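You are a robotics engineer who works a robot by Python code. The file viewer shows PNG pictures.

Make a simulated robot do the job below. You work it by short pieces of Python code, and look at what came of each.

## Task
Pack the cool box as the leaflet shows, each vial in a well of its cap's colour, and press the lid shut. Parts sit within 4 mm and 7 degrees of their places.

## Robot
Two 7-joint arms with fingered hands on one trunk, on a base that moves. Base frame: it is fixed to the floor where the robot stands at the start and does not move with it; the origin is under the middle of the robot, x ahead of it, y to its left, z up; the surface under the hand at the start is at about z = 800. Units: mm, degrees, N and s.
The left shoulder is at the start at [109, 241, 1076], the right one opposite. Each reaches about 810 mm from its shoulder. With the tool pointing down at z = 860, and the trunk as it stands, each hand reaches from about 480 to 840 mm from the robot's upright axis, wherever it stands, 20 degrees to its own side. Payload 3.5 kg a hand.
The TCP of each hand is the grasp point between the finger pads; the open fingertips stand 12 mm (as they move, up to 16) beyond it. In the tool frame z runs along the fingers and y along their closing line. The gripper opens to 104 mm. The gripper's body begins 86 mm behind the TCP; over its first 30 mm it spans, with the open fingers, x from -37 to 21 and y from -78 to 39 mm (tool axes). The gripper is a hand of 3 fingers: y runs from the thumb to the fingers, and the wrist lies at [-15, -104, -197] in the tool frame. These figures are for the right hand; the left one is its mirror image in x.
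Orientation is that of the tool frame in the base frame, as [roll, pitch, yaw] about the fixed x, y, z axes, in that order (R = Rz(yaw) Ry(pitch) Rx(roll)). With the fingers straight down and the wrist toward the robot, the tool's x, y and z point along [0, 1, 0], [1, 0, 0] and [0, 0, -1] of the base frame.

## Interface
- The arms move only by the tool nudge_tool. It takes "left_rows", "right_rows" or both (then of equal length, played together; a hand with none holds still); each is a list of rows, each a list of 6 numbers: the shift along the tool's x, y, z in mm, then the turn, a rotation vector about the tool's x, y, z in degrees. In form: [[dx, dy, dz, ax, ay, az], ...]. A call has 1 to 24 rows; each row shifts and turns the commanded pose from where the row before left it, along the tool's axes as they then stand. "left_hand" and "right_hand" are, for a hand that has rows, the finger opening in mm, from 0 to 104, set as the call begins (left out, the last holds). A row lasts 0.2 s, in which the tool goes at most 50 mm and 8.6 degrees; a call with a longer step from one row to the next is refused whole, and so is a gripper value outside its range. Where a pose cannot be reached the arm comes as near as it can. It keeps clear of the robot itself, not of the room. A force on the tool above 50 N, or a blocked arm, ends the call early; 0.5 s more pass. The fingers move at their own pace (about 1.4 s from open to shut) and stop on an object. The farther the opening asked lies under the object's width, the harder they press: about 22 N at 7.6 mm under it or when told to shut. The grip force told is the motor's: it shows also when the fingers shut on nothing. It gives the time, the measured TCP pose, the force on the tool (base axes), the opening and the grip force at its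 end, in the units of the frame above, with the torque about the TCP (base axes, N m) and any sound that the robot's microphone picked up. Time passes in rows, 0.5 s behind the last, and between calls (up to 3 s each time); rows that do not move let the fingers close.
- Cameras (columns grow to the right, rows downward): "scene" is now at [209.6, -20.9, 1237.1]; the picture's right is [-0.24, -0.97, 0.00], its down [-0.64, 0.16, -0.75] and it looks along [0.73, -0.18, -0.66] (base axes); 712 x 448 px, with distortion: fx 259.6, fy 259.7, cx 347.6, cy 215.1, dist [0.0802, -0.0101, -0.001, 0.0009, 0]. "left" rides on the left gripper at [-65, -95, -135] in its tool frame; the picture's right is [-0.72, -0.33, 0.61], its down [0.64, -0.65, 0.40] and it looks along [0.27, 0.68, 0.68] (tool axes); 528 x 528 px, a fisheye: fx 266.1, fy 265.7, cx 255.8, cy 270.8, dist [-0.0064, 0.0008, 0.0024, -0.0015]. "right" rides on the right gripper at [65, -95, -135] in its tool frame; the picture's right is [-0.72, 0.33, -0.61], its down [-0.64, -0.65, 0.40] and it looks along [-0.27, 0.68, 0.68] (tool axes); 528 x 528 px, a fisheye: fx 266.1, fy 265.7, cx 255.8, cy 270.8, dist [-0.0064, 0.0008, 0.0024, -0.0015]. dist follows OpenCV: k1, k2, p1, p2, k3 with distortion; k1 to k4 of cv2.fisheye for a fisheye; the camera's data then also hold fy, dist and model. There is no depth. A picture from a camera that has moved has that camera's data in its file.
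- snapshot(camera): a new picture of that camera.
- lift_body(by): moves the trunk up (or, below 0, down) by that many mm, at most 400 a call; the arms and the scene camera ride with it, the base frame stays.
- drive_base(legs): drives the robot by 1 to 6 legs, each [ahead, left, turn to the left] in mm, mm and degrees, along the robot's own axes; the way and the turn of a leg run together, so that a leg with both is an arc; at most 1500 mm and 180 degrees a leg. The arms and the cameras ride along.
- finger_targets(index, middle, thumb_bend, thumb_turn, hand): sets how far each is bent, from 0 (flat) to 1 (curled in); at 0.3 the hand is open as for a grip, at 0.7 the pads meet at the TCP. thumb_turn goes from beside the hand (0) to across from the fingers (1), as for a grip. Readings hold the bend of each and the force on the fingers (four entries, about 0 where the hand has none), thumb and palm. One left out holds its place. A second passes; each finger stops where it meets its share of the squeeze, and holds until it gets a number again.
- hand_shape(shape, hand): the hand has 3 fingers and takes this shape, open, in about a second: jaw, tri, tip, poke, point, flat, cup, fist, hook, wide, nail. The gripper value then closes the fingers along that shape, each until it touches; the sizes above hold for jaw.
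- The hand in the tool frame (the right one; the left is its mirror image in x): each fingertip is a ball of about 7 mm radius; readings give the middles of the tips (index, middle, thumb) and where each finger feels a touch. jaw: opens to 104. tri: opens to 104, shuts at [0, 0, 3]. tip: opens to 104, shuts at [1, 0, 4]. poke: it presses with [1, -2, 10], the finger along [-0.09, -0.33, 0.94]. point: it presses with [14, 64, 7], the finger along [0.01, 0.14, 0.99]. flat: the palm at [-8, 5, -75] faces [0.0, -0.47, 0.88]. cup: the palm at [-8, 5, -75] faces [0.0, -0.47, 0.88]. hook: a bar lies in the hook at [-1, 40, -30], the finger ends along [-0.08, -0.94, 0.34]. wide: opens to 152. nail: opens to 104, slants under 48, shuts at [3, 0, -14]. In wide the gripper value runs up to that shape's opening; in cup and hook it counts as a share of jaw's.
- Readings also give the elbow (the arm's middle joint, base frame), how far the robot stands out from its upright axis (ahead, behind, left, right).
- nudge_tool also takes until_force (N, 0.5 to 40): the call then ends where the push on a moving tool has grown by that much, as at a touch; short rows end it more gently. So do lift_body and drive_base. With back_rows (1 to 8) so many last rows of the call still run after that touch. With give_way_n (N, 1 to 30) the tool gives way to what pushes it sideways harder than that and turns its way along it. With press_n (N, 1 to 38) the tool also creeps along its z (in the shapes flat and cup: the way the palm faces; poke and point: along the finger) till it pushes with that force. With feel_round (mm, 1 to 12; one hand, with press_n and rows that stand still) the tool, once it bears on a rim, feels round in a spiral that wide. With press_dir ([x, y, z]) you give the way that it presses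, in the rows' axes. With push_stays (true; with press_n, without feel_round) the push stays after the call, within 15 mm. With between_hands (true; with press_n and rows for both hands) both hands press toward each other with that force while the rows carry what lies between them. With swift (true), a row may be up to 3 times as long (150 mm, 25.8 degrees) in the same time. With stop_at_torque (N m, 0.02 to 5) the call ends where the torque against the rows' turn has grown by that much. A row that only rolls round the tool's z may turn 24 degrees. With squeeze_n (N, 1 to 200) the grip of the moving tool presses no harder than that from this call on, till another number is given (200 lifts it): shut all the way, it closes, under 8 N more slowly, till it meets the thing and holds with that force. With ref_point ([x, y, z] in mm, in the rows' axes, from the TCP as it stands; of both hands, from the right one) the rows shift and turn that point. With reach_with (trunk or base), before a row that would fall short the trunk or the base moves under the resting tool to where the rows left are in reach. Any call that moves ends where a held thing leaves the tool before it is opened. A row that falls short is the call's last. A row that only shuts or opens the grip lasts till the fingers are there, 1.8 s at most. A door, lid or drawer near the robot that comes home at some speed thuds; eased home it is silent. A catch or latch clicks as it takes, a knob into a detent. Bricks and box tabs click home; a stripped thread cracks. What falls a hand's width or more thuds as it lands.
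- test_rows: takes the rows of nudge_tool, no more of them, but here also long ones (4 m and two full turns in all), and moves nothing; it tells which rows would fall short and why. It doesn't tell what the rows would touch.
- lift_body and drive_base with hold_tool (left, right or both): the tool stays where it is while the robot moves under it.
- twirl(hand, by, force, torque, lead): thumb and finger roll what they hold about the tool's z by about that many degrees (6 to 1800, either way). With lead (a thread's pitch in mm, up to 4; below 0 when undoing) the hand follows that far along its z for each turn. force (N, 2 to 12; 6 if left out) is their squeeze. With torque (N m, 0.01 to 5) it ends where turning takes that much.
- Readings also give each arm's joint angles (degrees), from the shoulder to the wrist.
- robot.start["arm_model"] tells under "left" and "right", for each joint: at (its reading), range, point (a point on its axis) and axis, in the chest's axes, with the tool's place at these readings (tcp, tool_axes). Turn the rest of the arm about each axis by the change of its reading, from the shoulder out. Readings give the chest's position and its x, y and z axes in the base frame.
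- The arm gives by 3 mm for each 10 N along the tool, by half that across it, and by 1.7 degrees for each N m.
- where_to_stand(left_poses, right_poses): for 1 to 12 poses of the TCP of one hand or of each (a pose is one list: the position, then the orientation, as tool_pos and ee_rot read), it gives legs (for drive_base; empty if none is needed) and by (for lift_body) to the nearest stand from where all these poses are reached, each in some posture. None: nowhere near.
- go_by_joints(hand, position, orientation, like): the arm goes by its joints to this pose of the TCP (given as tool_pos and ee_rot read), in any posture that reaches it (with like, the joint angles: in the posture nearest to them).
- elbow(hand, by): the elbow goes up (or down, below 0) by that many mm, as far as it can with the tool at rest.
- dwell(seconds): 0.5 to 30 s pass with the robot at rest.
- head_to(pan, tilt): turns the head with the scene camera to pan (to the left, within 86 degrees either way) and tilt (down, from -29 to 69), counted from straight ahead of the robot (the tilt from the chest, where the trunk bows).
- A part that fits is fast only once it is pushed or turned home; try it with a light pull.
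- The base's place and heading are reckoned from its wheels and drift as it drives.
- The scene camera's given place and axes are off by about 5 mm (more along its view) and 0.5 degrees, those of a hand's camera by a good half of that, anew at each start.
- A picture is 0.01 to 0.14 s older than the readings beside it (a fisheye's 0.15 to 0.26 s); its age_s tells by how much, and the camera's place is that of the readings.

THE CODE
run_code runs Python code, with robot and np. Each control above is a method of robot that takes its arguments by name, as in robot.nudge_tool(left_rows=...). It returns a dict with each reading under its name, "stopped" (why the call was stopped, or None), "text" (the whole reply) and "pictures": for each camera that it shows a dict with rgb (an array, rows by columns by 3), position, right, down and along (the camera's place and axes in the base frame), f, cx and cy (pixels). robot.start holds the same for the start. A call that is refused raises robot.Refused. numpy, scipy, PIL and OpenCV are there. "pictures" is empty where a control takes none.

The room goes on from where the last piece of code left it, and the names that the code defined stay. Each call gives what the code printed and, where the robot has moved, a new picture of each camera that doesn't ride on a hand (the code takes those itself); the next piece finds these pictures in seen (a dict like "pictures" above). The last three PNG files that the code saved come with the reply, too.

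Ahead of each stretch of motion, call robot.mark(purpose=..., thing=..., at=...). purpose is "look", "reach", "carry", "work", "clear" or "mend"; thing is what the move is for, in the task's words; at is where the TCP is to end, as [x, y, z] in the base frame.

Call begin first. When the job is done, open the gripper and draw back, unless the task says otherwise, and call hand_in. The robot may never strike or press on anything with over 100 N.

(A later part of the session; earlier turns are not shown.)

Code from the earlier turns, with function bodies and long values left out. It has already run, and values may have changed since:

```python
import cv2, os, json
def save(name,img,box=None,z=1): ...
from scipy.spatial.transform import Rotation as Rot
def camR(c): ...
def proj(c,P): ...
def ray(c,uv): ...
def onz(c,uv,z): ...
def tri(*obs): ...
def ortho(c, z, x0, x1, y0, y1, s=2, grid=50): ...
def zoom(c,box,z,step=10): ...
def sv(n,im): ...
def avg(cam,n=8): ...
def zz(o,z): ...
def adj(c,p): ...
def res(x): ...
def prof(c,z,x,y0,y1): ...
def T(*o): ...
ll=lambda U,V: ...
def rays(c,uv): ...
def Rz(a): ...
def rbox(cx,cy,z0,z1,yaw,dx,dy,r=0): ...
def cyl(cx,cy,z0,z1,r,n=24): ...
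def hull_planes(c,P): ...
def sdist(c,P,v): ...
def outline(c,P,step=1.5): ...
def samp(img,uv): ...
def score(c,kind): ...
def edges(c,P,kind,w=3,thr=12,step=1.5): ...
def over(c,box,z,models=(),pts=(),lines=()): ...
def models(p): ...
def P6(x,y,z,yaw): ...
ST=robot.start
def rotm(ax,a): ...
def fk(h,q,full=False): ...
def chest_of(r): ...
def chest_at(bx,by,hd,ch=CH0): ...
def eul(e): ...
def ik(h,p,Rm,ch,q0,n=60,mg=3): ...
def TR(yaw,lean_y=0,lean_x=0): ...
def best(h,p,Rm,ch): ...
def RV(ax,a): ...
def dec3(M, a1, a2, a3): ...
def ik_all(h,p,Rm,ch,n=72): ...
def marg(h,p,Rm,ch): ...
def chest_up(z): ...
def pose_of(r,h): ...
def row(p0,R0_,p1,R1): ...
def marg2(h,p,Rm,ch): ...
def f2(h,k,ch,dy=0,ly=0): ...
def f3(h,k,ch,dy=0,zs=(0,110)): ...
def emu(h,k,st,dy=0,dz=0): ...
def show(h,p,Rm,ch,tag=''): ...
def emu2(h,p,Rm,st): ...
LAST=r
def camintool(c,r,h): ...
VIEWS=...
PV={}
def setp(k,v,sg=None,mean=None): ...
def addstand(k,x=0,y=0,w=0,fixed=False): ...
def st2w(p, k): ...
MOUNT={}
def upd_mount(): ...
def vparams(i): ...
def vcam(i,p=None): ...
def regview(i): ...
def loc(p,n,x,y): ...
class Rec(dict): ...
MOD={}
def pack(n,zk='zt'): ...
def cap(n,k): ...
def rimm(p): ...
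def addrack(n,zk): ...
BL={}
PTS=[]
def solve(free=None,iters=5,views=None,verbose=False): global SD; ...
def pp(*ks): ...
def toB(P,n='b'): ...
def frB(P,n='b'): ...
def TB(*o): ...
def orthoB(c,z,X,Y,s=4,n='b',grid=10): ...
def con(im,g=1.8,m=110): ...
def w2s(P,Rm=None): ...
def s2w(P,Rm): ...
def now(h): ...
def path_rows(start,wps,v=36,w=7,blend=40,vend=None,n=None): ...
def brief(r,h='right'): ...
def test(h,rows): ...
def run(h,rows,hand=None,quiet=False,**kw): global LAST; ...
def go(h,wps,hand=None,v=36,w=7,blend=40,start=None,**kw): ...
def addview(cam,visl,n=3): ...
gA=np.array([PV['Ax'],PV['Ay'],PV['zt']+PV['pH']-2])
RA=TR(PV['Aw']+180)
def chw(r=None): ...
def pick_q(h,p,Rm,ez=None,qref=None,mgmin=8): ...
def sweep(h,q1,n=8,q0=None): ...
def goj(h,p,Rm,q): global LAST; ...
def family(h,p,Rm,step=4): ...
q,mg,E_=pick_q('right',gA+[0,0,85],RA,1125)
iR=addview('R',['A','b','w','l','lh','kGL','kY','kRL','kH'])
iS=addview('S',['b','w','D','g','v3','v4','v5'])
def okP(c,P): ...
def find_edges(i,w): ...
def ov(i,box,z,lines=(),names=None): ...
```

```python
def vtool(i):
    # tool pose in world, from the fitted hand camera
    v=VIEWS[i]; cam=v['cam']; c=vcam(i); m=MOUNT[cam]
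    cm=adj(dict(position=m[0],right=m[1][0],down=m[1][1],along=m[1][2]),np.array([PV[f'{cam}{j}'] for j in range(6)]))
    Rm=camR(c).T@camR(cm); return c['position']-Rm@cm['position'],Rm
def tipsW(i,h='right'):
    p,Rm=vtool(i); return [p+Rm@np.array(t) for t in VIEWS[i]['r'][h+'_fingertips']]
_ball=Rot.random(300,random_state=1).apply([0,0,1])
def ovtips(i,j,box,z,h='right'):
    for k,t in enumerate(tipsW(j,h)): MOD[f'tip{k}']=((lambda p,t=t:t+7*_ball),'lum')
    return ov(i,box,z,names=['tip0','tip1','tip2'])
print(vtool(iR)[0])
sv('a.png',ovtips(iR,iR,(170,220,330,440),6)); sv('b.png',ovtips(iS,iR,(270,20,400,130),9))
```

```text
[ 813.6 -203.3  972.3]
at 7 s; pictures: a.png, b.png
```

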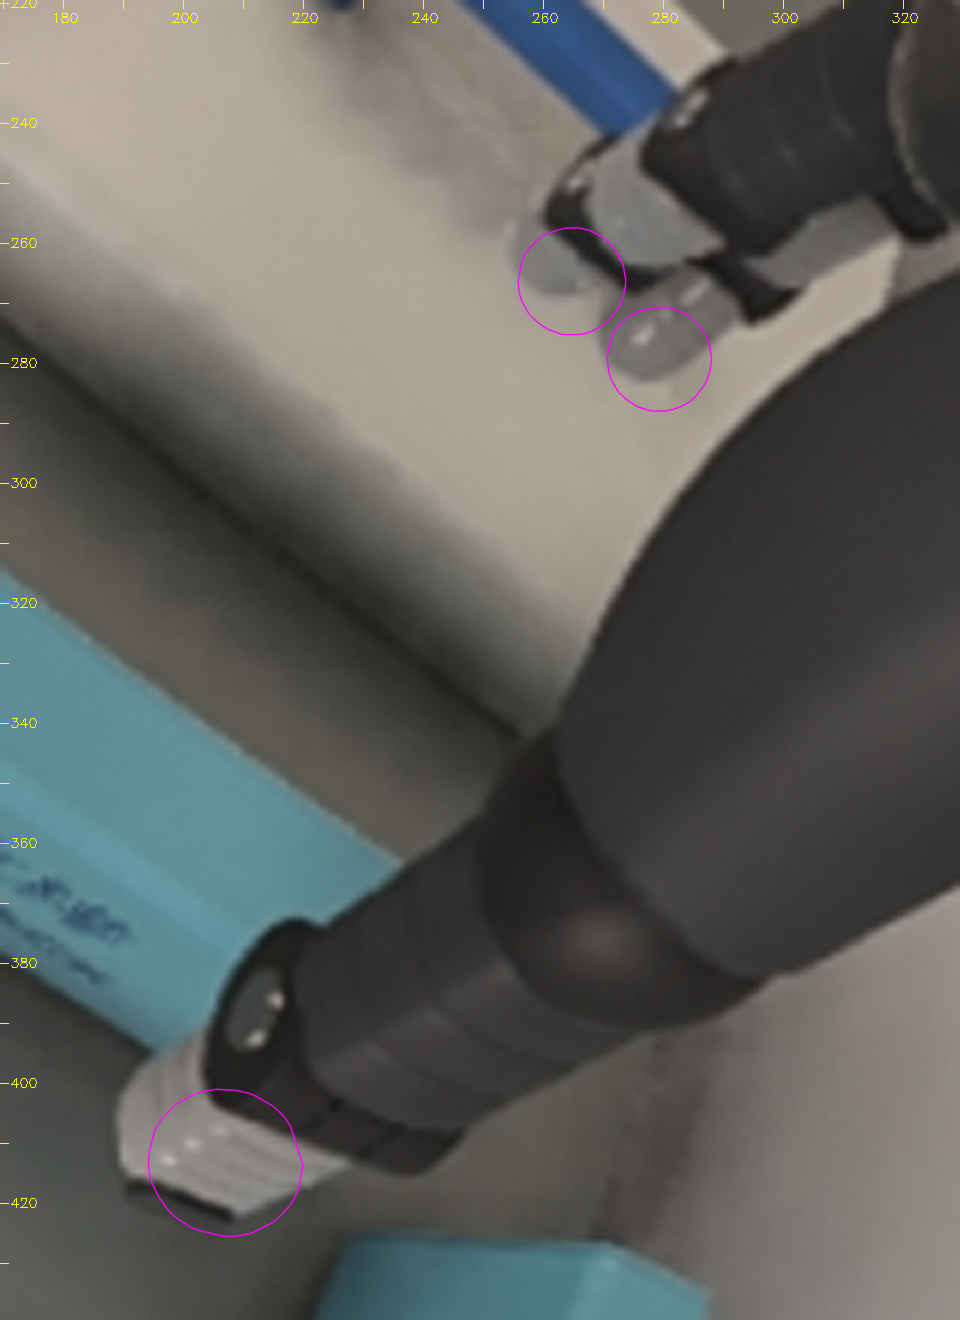

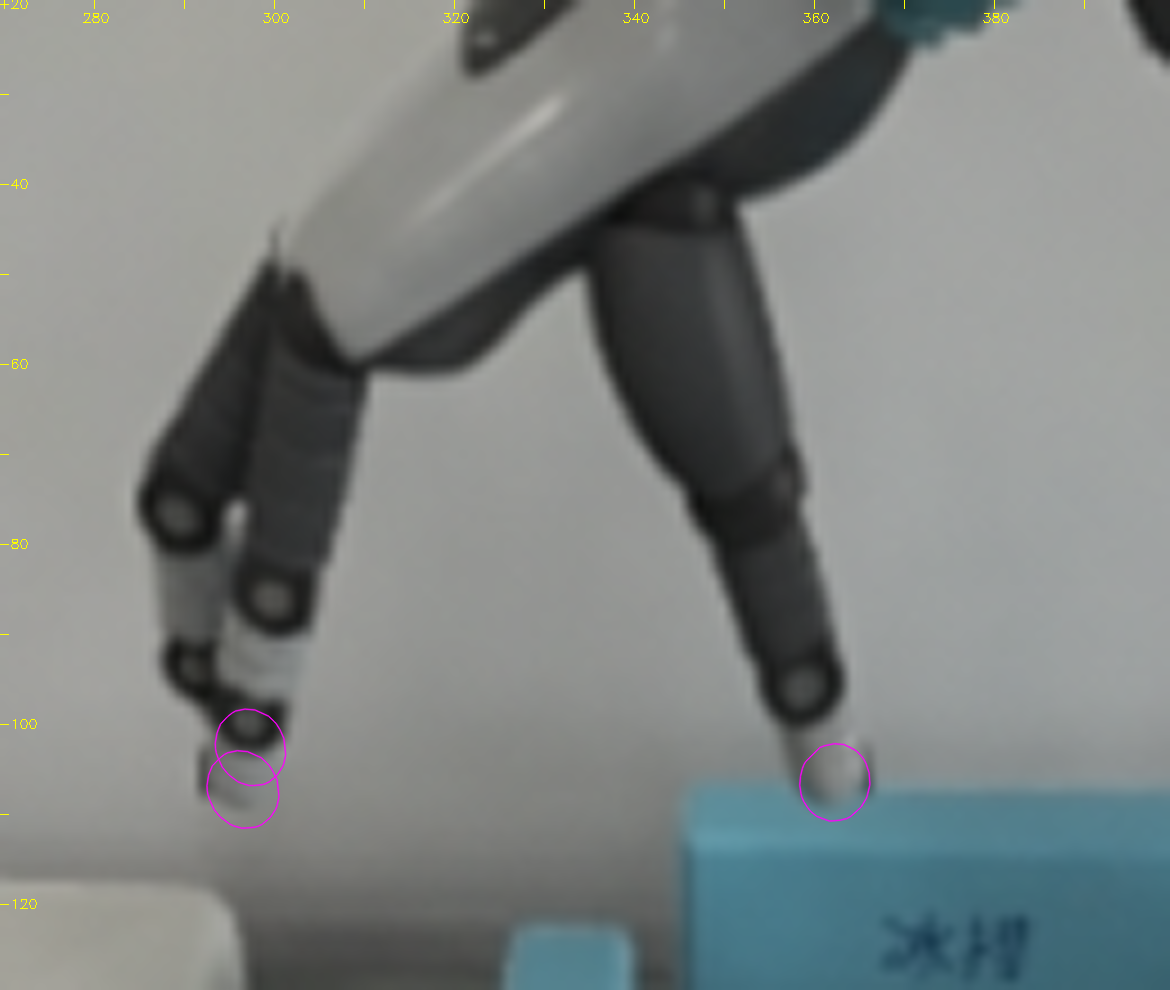

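```python
def tipuv(i,fit):
    v=VIEWS[i]; cam=v['cam']; m=MOUNT[cam]; c=dict(v['c']); c['position']=m[0]; c['right'],c['down'],c['along']=m[1]
    if fit: c=adj(c,np.array([PV[f'{cam}{j}'] for j in range(6)]))
    h=dict(R='right',L='left')[cam]; return proj(c,np.array(v.get('r',ST)[h+'_fingertips']))
print(MOUNT)
for i in (iR,5): print(tipuv(i,False).ravel(),tipuv(i,True).ravel())
sv('a.png',np.hstack([zoom(VIEWS[4]['c'],(240,230,310,300),9),zoom(VIEWS[5]['c'],(202,230,272,300),9)]))
sv('b.png',np.hstack([zoom(VIEWS[4]['c'],(175,365,245,435),9),zoom(VIEWS[5]['c'],(267,365,337,435),9)]))
print(Rot.from_matrix(vtool(iR)[1]).as_euler('xyz',degrees=True))
for v in VIEWS:
    if v['cam']!='S': print(v['cam'],v['tool'][1].T@(np.array(v['c']['position'])-v['tool'][0]))
ch=chest_of(LAST); P,Ro=fk('right',np.array(LAST['right_joint angles'])); print(ch[1]@P+ch[0])
```

```text
{'R': (array([  64.2,  -94.3, -134.2]), array([[-0.7,  0.3, -0.6],
       [-0.6, -0.7,  0.4],
       [-0.3,  0.7,  0.7]])), 'L': (array([ -65.2,  -95.2, -134.8]), array([[-0.7, -0.3,  0.6],
       [ 0.6, -0.7,  0.4],
       [ 0.3,  0.7,  0.7]]))}
[265.2 262.7 279.3 275.4 209.6 403.9] [264.7 266.3 279.3 279.3 207.  413.2]
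[244.9 262.9 232.9 276.1 302.2 401.6] [243.8 257.2 231.6 270.8 301.8 398. ]
[179.8  -0.  175.8]
R [  62.7  -93.9 -133.6]
L [ -65.7  -95.1 -134.8]
R [  65.3  -93.6 -135.8]
L [ -64.6  -95.4 -134.7]
R [  64.6  -95.5 -133.3]
[ 813.6 -203.   971.5]
at 7 s; pictures: a.png, b.png
```

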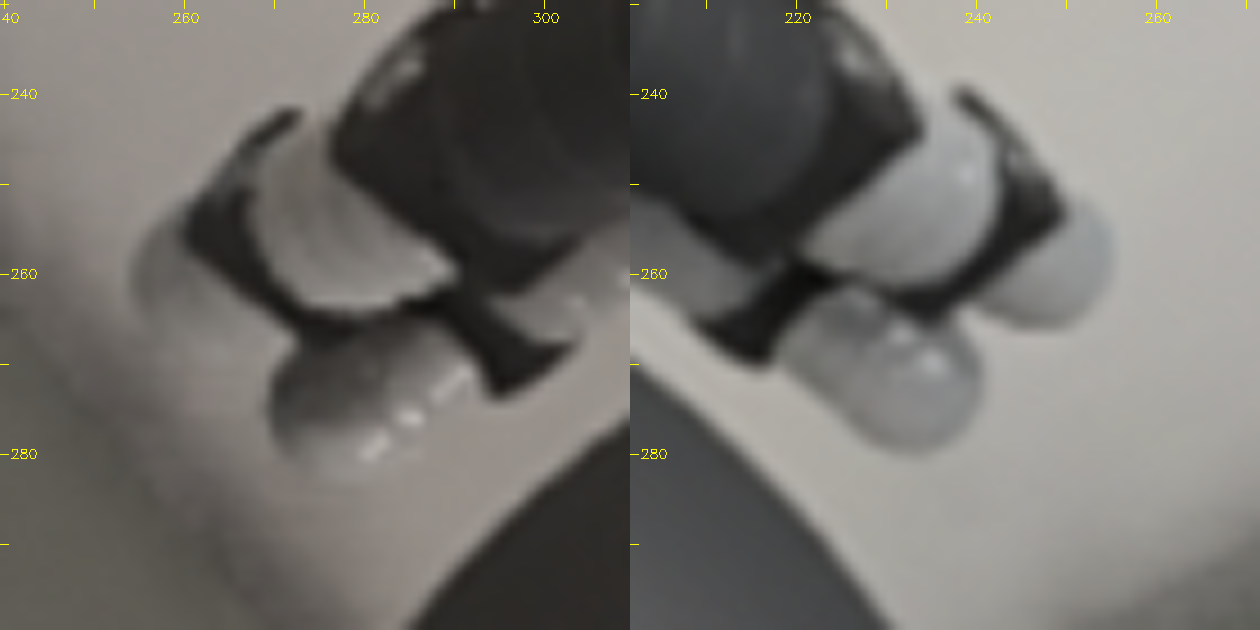

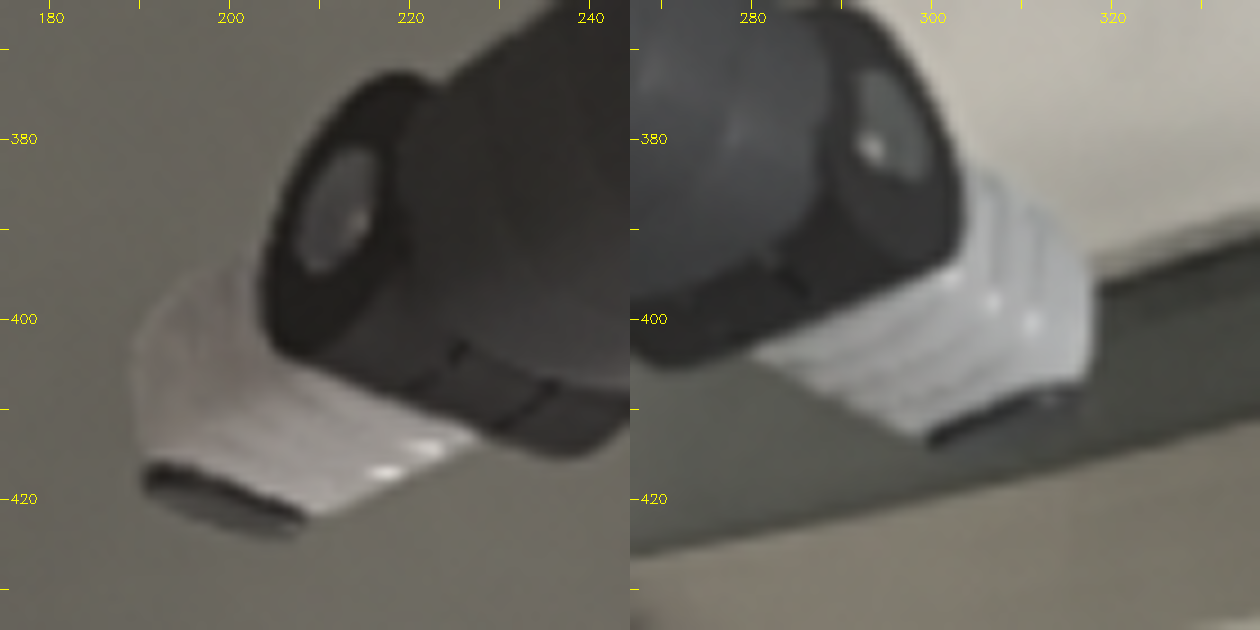

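```python
# pseudo-views in the tool frame
def add_toolview(cam):
    m=MOUNT[cam]; c=dict(VIEWS[1 if cam=='R' else 2]['c']); c['position']=m[0].copy(); c['right'],c['down'],c['along']=m[1]
    VIEWS.append(dict(cam=cam,c=c,st=1,vis=[],tool=(np.zeros(3),np.eye(3)),pseudo=True)); i=len(VIEWS)-1
    for j in range(6): setp(f'n{i}_{j}',0,1e-3)
    return i
def upd_mount():
    for cam in 'RL':
        vs=[v for v in VIEWS if v['cam']==cam and not v.get('pseudo')]
        MOUNT[cam]=(np.array([65. if cam=='R' else -65.,-95,-135]),Rot.from_matrix([Rot.from_matrix(camR(v['c'])@v['tool'][1]).as_matrix() for v in vs]).mean().as_matrix())
    for v in VIEWS:
        c=dict(v['c']); Rm=Rot.from_matrix(camR(c)).as_matrix(); pos=np.array(c['position'],float)
        if v.get('pseudo'): pos,Rm=MOUNT[v['cam']]
        elif v['cam']!='S':
            m=MOUNT[v['cam']]; pos=(pos+v['tool'][0]+v['tool'][1]@m[0])/2; Rm=Rot.from_matrix([Rm,m[1]@v['tool'][1].T]).mean().as_matrix()
        c['position']=pos; c['right'],c['down'],c['along']=Rm; v['c0']=c
tR=add_toolview('R'); tL=add_toolview('L'); upd_mount()
for n,v in dict(ti=[5.7,58.4,2.7],tm=[-10.9,58.9,4.1],tt=[-0.1,-59.6,2.2],td=[7,-56,-14]).items():
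    for a,x in zip('xyz',v): setp(n+a,x,1.2 if n!='td' else 6)
def tp(n,sx): return lambda p:np.array([sx*p[n+'x'],p[n+'y'],p[n+'z']])
PTS.clear()
for i,sx,obs in ((tR,1,dict(ti=(262.3,260.3),tm=(277.7,275),tt=(202.5,407.5),td=(211.5,388))),(tL,-1,dict(ti=(247,258.3),tm=(232.3,271.8),tt=(304.5,398),td=(295.5,378.5)))):
    for n,uv in obs.items(): PTS.append((i,tp(n,sx),np.array(uv),.5 if n!='tt' else 1.))
print(solve(iters=6))
pp(*[k for k in PV if k[0] in 'SRLtbwAp' or k[:2] in ('zt','st')])
for i,fn,uv,sg in PTS: print(proj(vcam(i),fn(PV))-uv,end=' ')
print()
for i in range(8): print(VIEWS[i]['cam'],[round(float(PV[f'n{i}_{j}']),2) for j in range(6)])
sv('b.png',ovtips(iS,iR,(270,20,400,130),9))
```

```text
0.14017038114071406
zt=806.7(1.1) pL=148.3(0.4) pT=30.0(0.2) pH=82.7(0.3) pr=4.39(0.28) Ax=815.6(0.5) Ay=-202.6(0.4) Aw=-4.49(0.09) bx=521.1(0.4) by=-250.8(0.4) bw=-4.97(0.06) bX=200.9(0.5) bY=267.2(0.6) bH=80.7(0.5) br=9.6(0.6) wX=173.1(0.4) wY=239.8(0.5) wH=87.2(0.5) wr=3.43(0.60) S0=0.74(0.62) S1=-2.38(0.81) S2=-2.19(0.86) S3=0.56(0.06) S4=-0.06(0.07) S5=0.02(0.07) biasS=-0.10(0.03) R0=2.08(0.51) R1=-0.71(0.51) R2=6.5(0.7) R3=0.17(0.05) R4=0.02(0.05) R5=-0.12(0.05) biasR=-0.10(0.04) L0=-0.11(0.54) L1=2.62(0.49) L2=2.56(0.79) L3=0.08(0.06) L4=-0.03(0.06) L5=0.01(0.06) biasL=-0.12(0.03) st0x=1.61(0.62) st0y=-1.52(0.53) st0w=-0.13(0.05) st1x=-0.00(0.00) st1y=-0.00(0.00) st1w=0.00(0.00) bH2=77.3(0.5) tix=6.8(0.6) tiy=58.6(1.0) tiz=3.02(0.90) tmx=-10.5(0.6) tmy=59.5(0.9) tmz=3.75(0.89) ttx=0.94(0.69) tty=-59.2(0.6) ttz=2.52(1.09) tdx=9.8(2.2) tdy=-52.7(1.7) tdz=-16.4(4.8)
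[0.1 1.5] [-0.1  0.5] [ 0.4 -0.5] [-0.  -0.2] [-0.  -0.4] [-0.1 -0.3] [0.1 0.9] [-0.   0.3] 
S [0.03, -0.3, 0.24, 0.05, -0.02, 0.05]
R [0.91, -0.24, -1.18, 0.02, 0.04, -0.03]
L [0.37, 0.51, 0.47, 0.03, -0.01, -0.01]
S [0.07, 0.15, -0.21, -0.0, 0.0, -0.03]
R [0.38, -0.45, 0.4, 0.06, -0.0, -0.13]
L [-0.19, -0.24, 0.07, -0.01, 0.0, 0.02]
R [-1.22, 0.11, 0.6, -0.1, -0.02, 0.15]
S [-0.05, -0.01, -0.08, -0.0, 0.01, -0.02]
at 7 s; pictures: b.png
```

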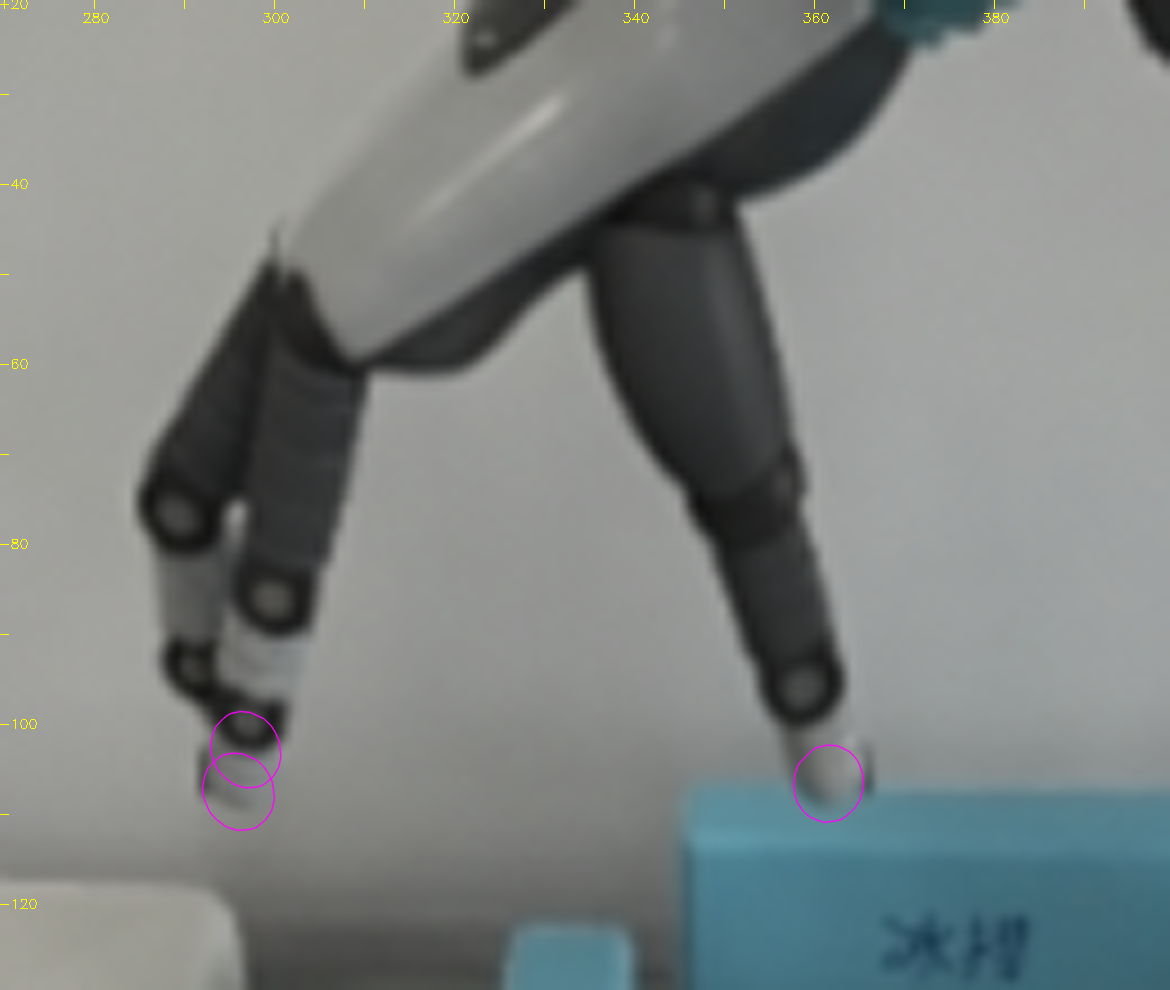

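```python
gA=np.array([PV['Ax'],PV['Ay'],PV['zt']+PV['pH']-3]); RA=TR(PV['Aw']+180)
robot.mark(purpose='reach',thing='ice pack',at=[float(x) for x in gA])
st_=(np.mean([vtool(iR)[0],[813.4,-202.3,972.0]],0),TR(175.75))
go('right',[(gA,RA)],hand=50,v=22,start=st_)
j=addview('R',['A','l','lh'])
sv('a.png',ov(j,(0,60,400,528),2.6))
```

```text
6 rows: every row is in reach
t 8.3 stop: None | W [ 815.2 -202.9  887.4] [179.8  -0.2 175.6] F [-0.2, 0.3, 0.6] T [-0.01, -0.01, -0.01] w 47.2 g 0.0
   tips [[6.2, 30.4, 4.6], [-11.2, 32.8, 3.3], [-0.3, -29.7, 2.6]] ff [0.1, 0.0, 0.1, 0.1, 0.0, 0.1] q [106.4, 23.0, -91.8, 61.3, 117.0, -61.4, -44.0] elb [616.8, -496.4, 1083.0]
   > right joints allow a turn about the tool's z of: [160.0, -20.0]
at 8 s; pictures: scene, a.png
```

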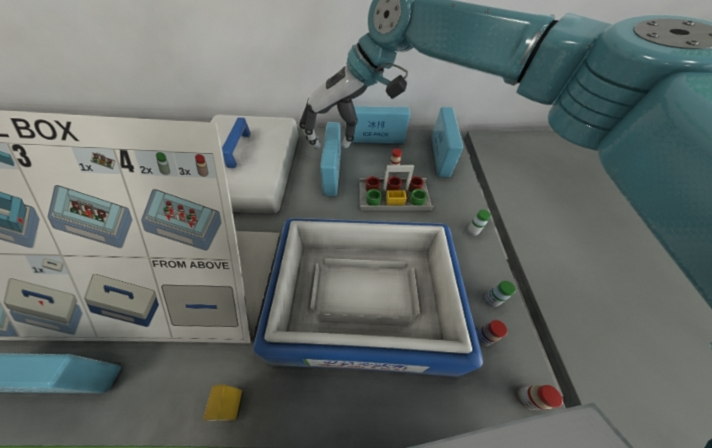

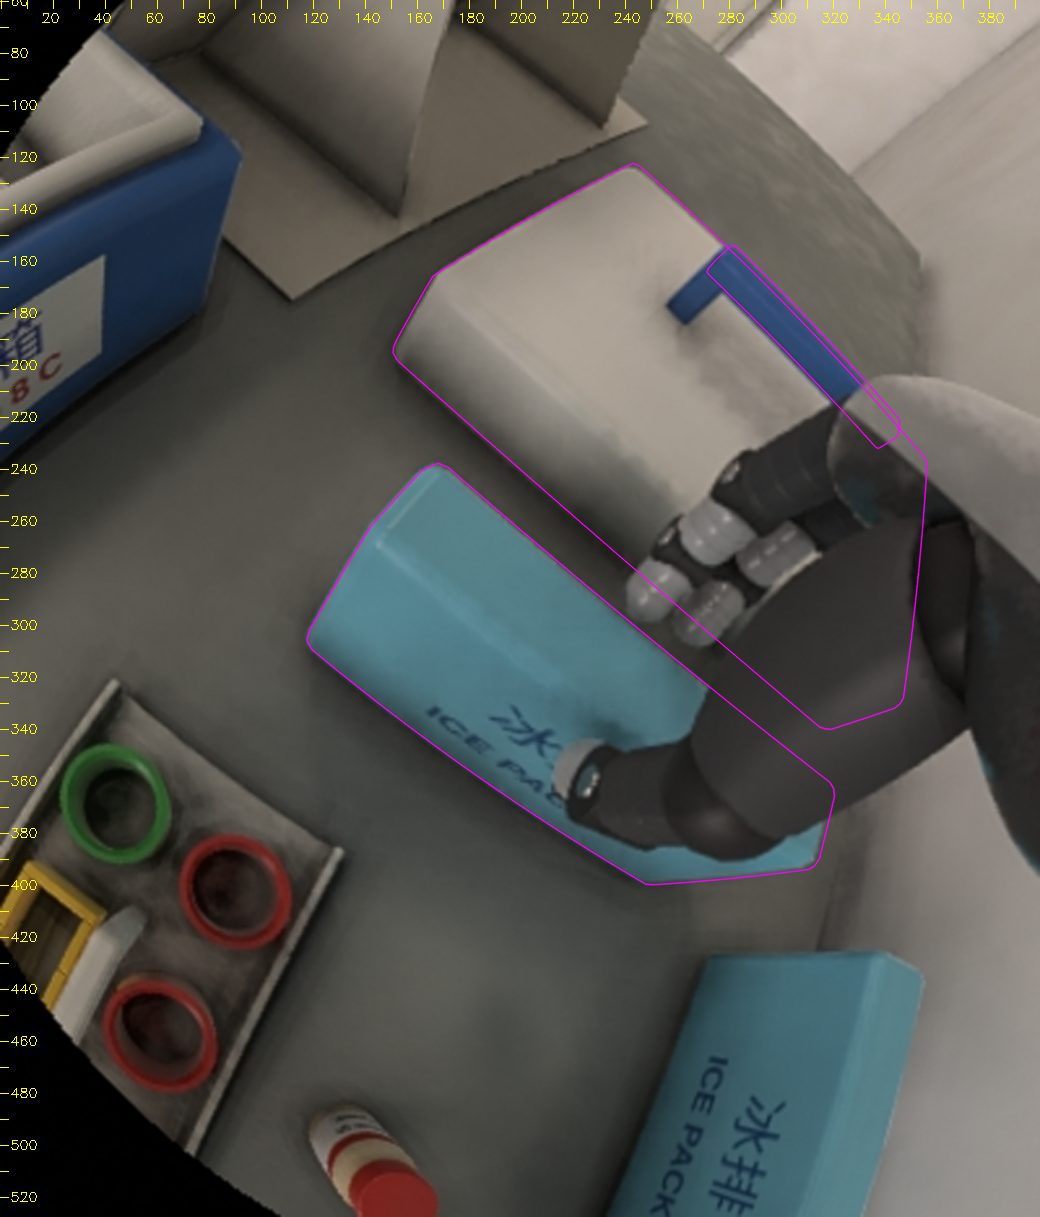

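```python
VIEWS[j]['vis']+=['B','b','w','kGL','kRL','kRM']
for w in (3,1.5):
    find_edges(j,w); solve(iters=3)
pp('zt','pL','pT','pH','Ax','Ay','Aw','bx','by','bw','wH','R0','R1','R2')
p,Rm=vtool(j); print(p,Rot.from_matrix(Rm).as_euler('xyz',degrees=True))
gA=np.array([PV['Ax'],PV['Ay']-.4,PV['zt']+PV['pH']-6]); RA=TR(PV['Aw']+180)
rw=row(p,Rm,gA,RA); print(np.round(rw,1))
Z=[0.]*6
run('right',[rw],quiet=True)
run('right',[Z],hand=0)
j=addview('R',['A','l','lh','B','b','w','kGL','kRL','kRM'])
sv('a.png',ov(j,(80,180,400,450),4))
```

```text
zt=804.9(1.0) pL=148.8(0.3) pT=30.1(0.2) pH=83.0(0.3) Ax=816.5(0.5) Ay=-202.3(0.4) Aw=-4.48(0.08) bx=520.9(0.4) by=-250.5(0.4) bw=-5.00(0.06) wH=87.6(0.5) R0=2.38(0.49) R1=-0.07(0.47) R2=6.5(0.7)
[ 815.7 -203.   887.2] [179.8  -0.2 175.6]
[-0.8  0.4  5.3  0.2 -0.2  0.1]
t 10.4 stop: None | W [ 815.9 -202.4  881.9] [-179.6    0.3  175.8] F [-0.2, 1.2, 0.1] T [0.0, 0.0, 0.03] w 27.4 g 22.3
   tips [[6.1, 19.8, 3.7], [-10.9, 19.6, 3.3], [0.2, -19.8, 2.5]] ff [8.2, 5.2, 0.1, 0.1, 12.6, 0.0] q [106.0, 22.9, -92.1, 61.4, 116.2, -60.9, -44.0] elb [614.2, -498.6, 1081.1]
   > right_touch: [[5.7, 15.2, 4.5], [-11.7, 14.4, 3.3], [0.2, -15.5, 1.9]]
   > right joints allow a turn about the tool's z of: [160.0, -20.0]
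at 10 s; pictures: scene, a.png
```

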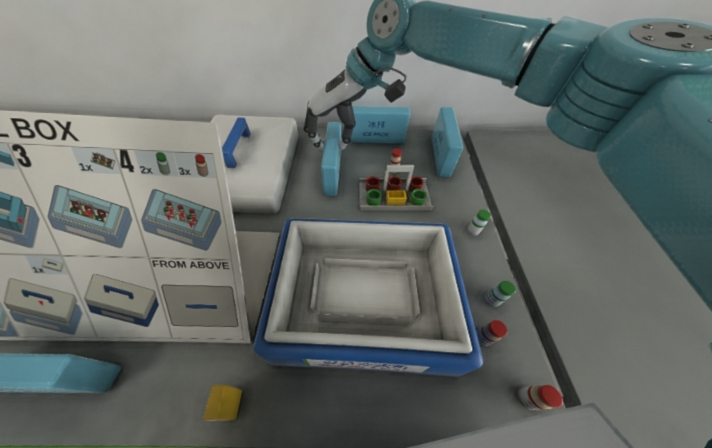

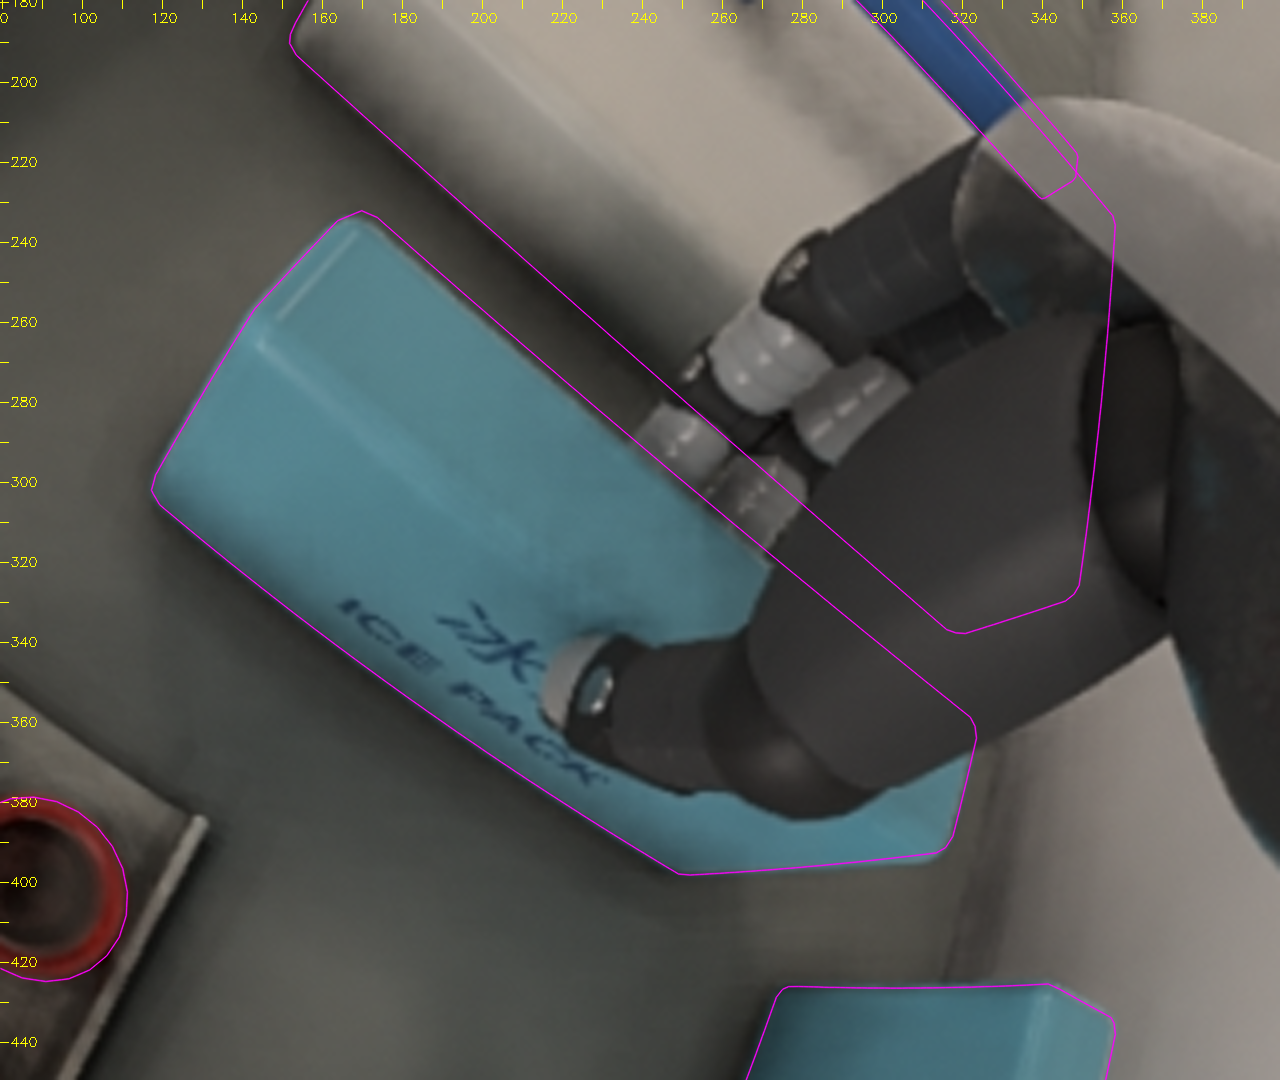

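```python
VIEWS[j]['vis'].remove('A'); find_edges(j,3); solve(lambda k:k.startswith(f'n{j}_'),3,views=[j])
st_=vtool(j); RB=lambda dy:TR(PV['bw']+dy)
zr=PV['zt']+PV['wH']; hov=frB([0,88,zr+77+12])
robot.mark(purpose='carry',thing='ice pack',at=[float(x) for x in frB([0,93,PV['zt']+22+77])])
go('right',[(st_[0]+[0,0,118],RA),(frB([60,80,zr+77+30]),RB(180)),(hov,RB(180))],start=st_,v=30,blend=[45,30])
def inhand(n,h,p0,shape,kind,cam):
    # object pose in the tool frame: n+'0'..'5' ; model needs view index
    for a in range(6): setp(f'{n}{a}',p0[a],3 if a<3 else 4)
def held(n,i,shape,kind):
    def f(p):
        v=VIEWS[i]; cam=v['cam']; c=vcam(i,p); m=MOUNT[cam]
        cm=adj(dict(position=m[0],right=m[1][0],down=m[1][1],along=m[1][2]),np.array([p[f'{cam}{j}'] for j in range(6)]))
        Rm=camR(c).T@camR(cm); t=c['position']-Rm@cm['position']
        Ro=Rot.from_rotvec(np.radians([p[f'{n}{a}'] for a in (3,4,5)])).as_matrix()
        return (shape(p)@Ro.T+[p[f'{n}{a}'] for a in range(3)])@Rm.T+t
    return (f,kind)
packshape=lambda p:rbox(0,0,-6,p['pH']-6,0,p['pL'],p['pT'],p['pr'])
j=addview('R',['b','w']); iS=addview('S',['b','w','g','v3','v4','v5','v2','D'])
inhand('hA','right',[0,0,0,0,0,0],None,None,None); MOD['hA']=held('hA',j,packshape,'cyan')
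VIEWS[j]['vis'].append('hA'); VIEWS[iS]['vis'].append('hA')
sv('a.png',ov(j,(0,60,400,528),2.6)); sv('b.png',ov(iS,(190,60,560,400),3.5))
```

```text
16 rows: every row is in reach
t 12.7 stop: stopped in row 10 (right hand): the held thing left the tool; the commanded pose is now the measured one | W [ 720.  -190.5  997.8] [-180.     0.2  174.9] F [-0.3, 0.7, -1.1] T [0.01, 0.03, -0.01] w 5.0 g 0.0
   tips [[5.9, 9.9, 4.0], [-11.4, 8.8, 3.5], [-0.8, -9.0, 2.7]] ff [0.0, 0.0, 0.0, 0.0, 0.0, 0.0] q [120.1, 31.5, -90.9, 89.2, 114.6, -62.1, -18.9] elb [594.8, -544.3, 1152.0]
   > right joints allow a turn about the tool's z of: [120.0, -70.0]
   > heard: thud
   > stopped in row 10 (right hand): the held thing left the tool; the commanded pose is now the measured one
at 13 s; pictures: scene, a.png, b.png
```

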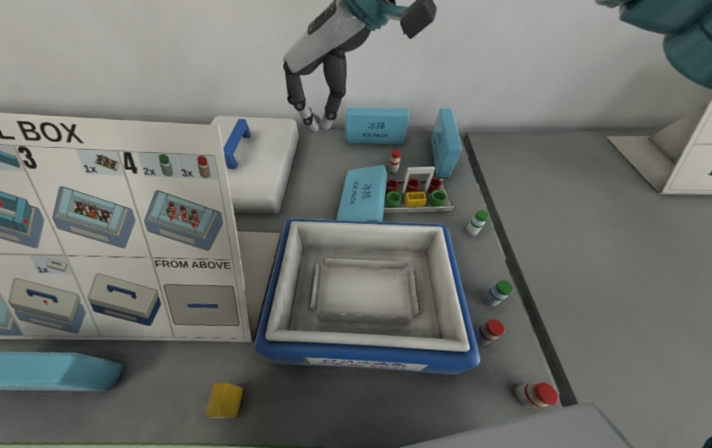

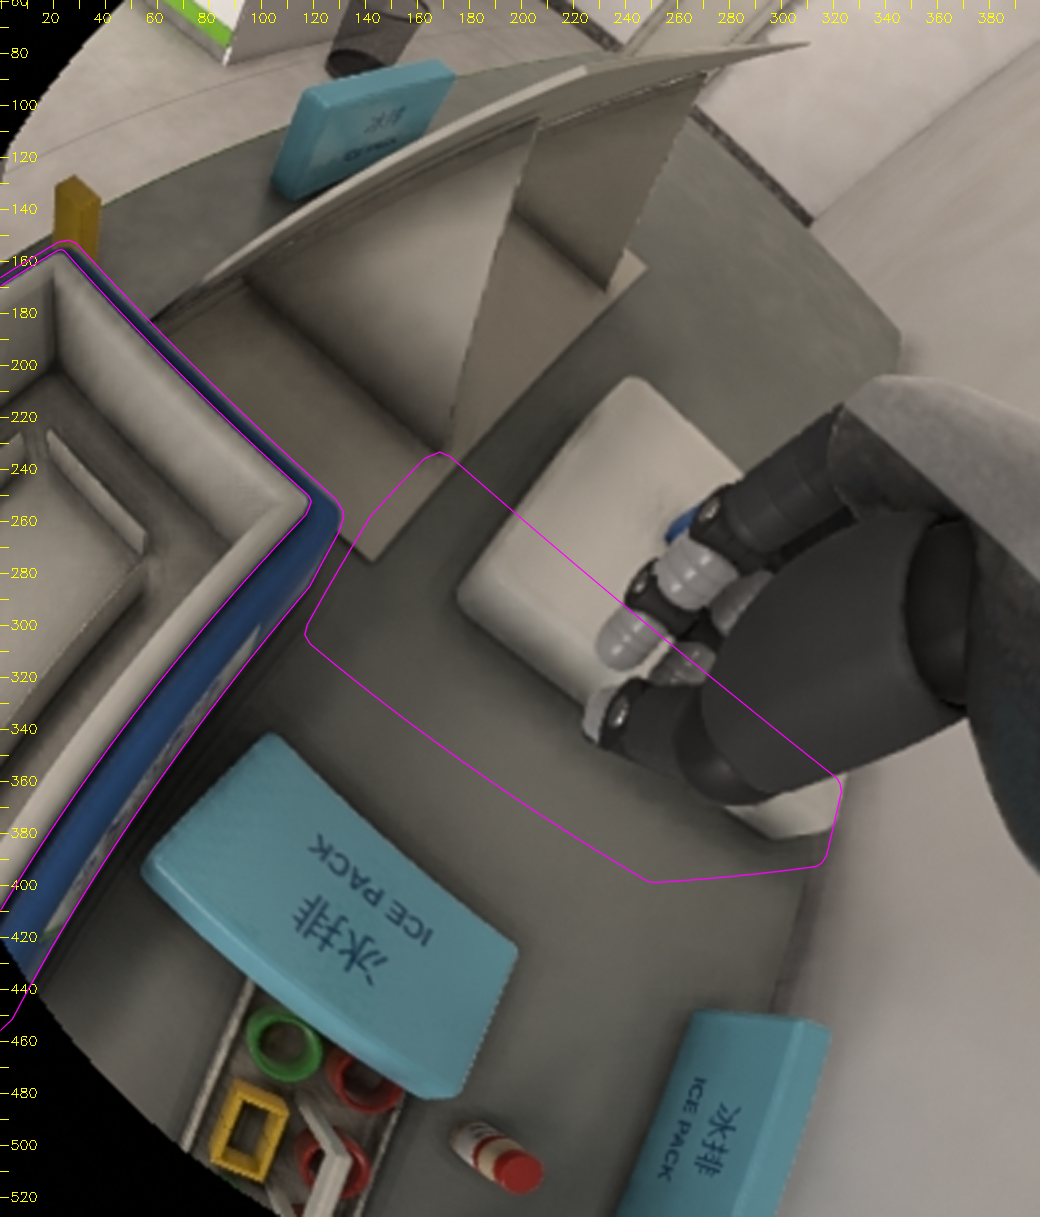

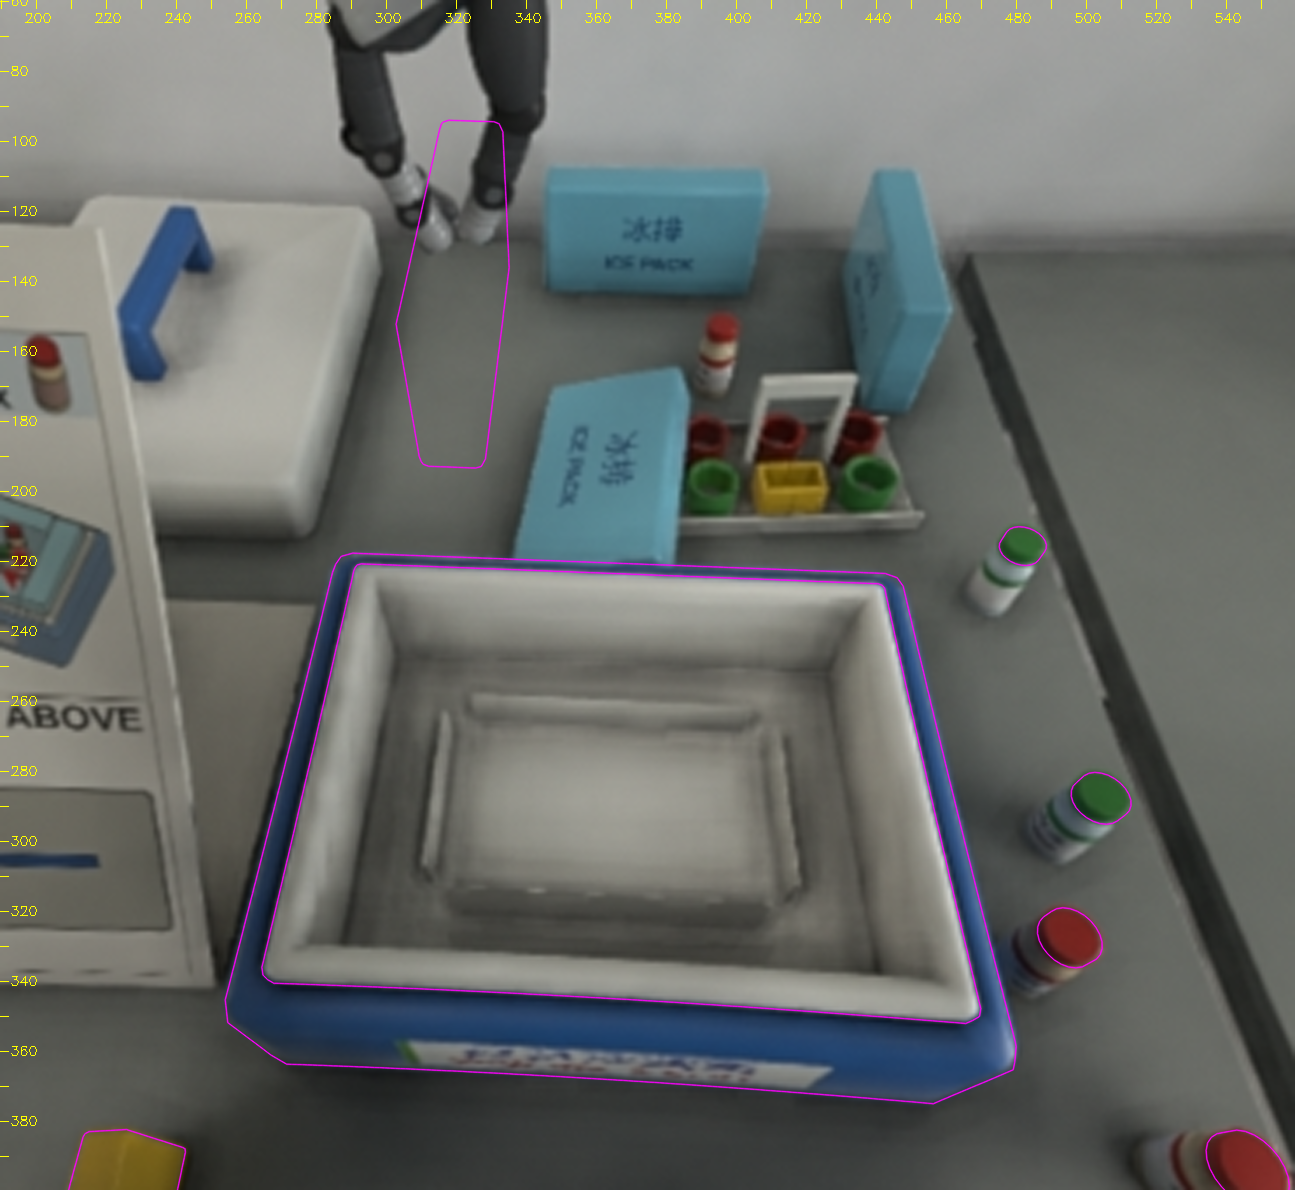

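```python
VIEWS[j]['vis'].remove('hA'); VIEWS[iS]['vis'].remove('hA')
iL=addview('L',['B','C','b','w','l','lh','v1'])
VIEWS[j]['vis']+=['B','v1','l','D']; VIEWS[iS]['vis']+=['B','C','v1','l','lh']
for i in (j,iS,iL): find_edges(i,3)
solve(lambda k:any(k.startswith(f'n{i}_') for i in (j,iS,iL)),3,views=[j,iS,iL])
def free6(n,shape,kind,p0):
    for a in range(6): setp(f'{n}{a}',p0[a],20)
    MOD[n]=(lambda p:shape(p)@(Rz(p[n+'5'])@Rot.from_euler('xy',[p[n+'3'],p[n+'4']],degrees=True).as_matrix()).T+[p[f'{n}{a}'] for a in range(3)],kind)
rz=zz((0,60),2.6); sz=zz((190,60),3.5)
print(tri((vcam(j),rz(517,950)),(vcam(iS),sz(552,388))),tri((vcam(j),rz(462,1088)),(vcam(iS),sz(680,369))))
print(onz(vcam(j),rz(272,733),832),onz(vcam(j),rz(143,868),865))
print('yellow',tri((vcam(j),rz(245,1138)),(vcam(iS),sz(790,474))),'green',tri((vcam(j),rz(282,1048)),(vcam(iS),sz(713,476))))
sv('a.png',zoom(VIEWS[iL]['c'],(380,200,528,400),6))
```

```text
(array([ 798. , -239.6,  827.4]), array([2.7, 1.5])) (array([ 780.7, -312.4,  857. ]), array([0.3, 0.2]))
[ 654.2 -209.5  832. ] [ 636.3 -287.2  865. ]
yellow (array([ 712.3, -371.1,  836.3]), array([1. , 0.6])) green (array([ 713. , -326.5,  835.7]), array([0.6, 0.4]))
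at 13 s; pictures: a.png
```

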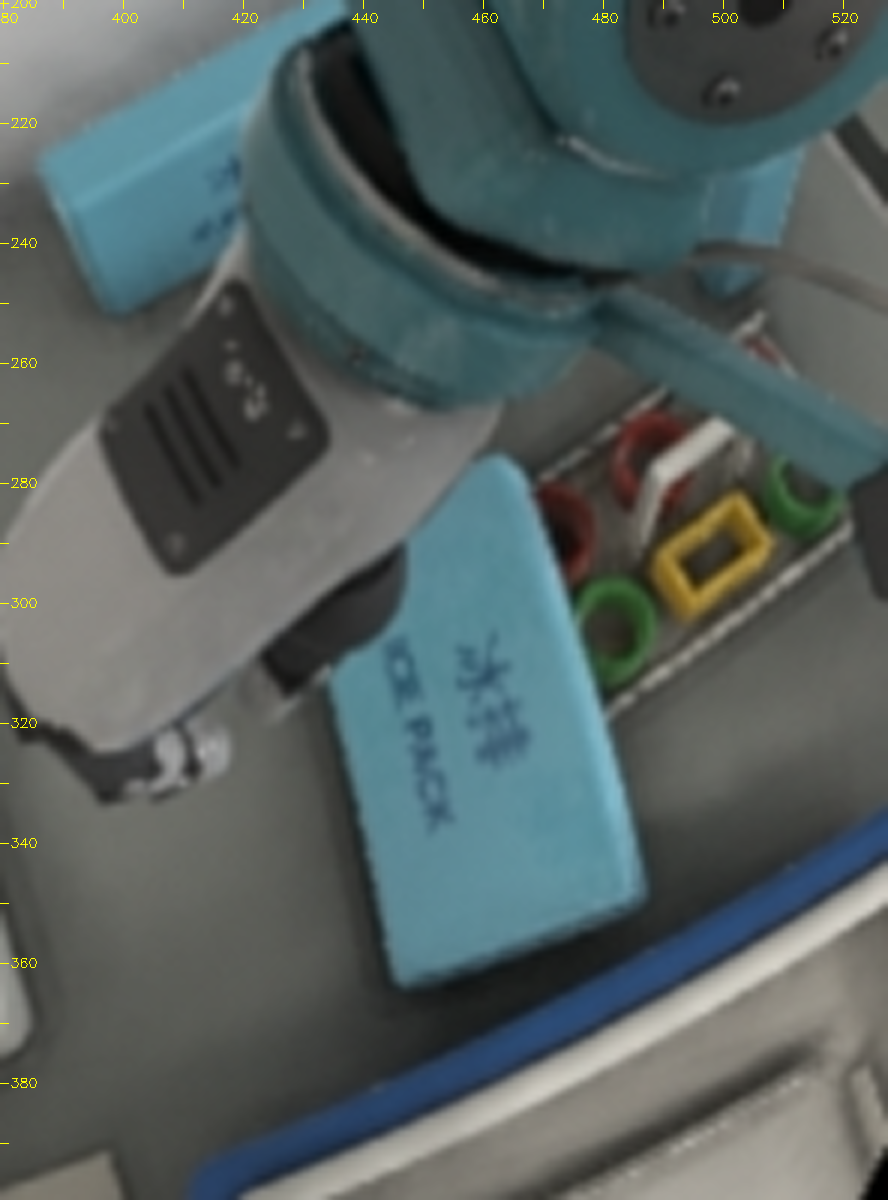

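```python
cpack=lambda p:rbox(0,0,-p['pH']/2,p['pH']/2,0,p['pL'],p['pT'],p['pr'])
free6('A2',cpack,'cyan',[715,-270,833,69,0,-11])
for k,v in dict(mx=730,my=-372,mw=-2).items(): setp(k,v,20)
addrack('m','zt')
VIEWS[j]['vis']+=['A2','mGL','mY']; VIEWS[iS]['vis']+=['A2','mGL','mGR','mY','mRR','mH']; VIEWS[iL]['vis']=['A2','B','b','w','l','lh','mGL','mY']
VIEWS[iS]['mask']=[(330,216,390,226)]
vs=[j,iS,iL]
for w in (6,4,2.5,1.5):
    for i in vs: find_edges(i,w)
    print(solve(lambda k:any(k.startswith(f'n{i}_') for i in vs) or k[:2]=='A2' or k in('mx','my','mw'),3,views=vs))
pp('A20','A21','A22','A23','A24','A25','mx','my','mw')
P=MOD['A2'][0](PV); print(P.min(0),P.max(0))
sv('a.png',ov(j,(30,300,260,528),5)); sv('b.png',np.hstack([ov(iS,(320,130,470,240),5),ov(iL,(410,265,528,375),5)]))
```

```text
0.1568263992999853
0.15029988219625795
0.14817450448911879
0.1420835547642077
A20=715.2(0.2) A21=-267.2(0.1) A22=835.9(0.6) A23=69.2(0.7) A24=1.72(0.49) A25=-13.8(0.1) mx=734.7(0.1) my=-373.6(0.1) mw=-0.22(0.14)
[ 633.9 -325.3  806.5] [ 796.5 -209.1  865.2]
at 13 s; pictures: a.png, b.png
```

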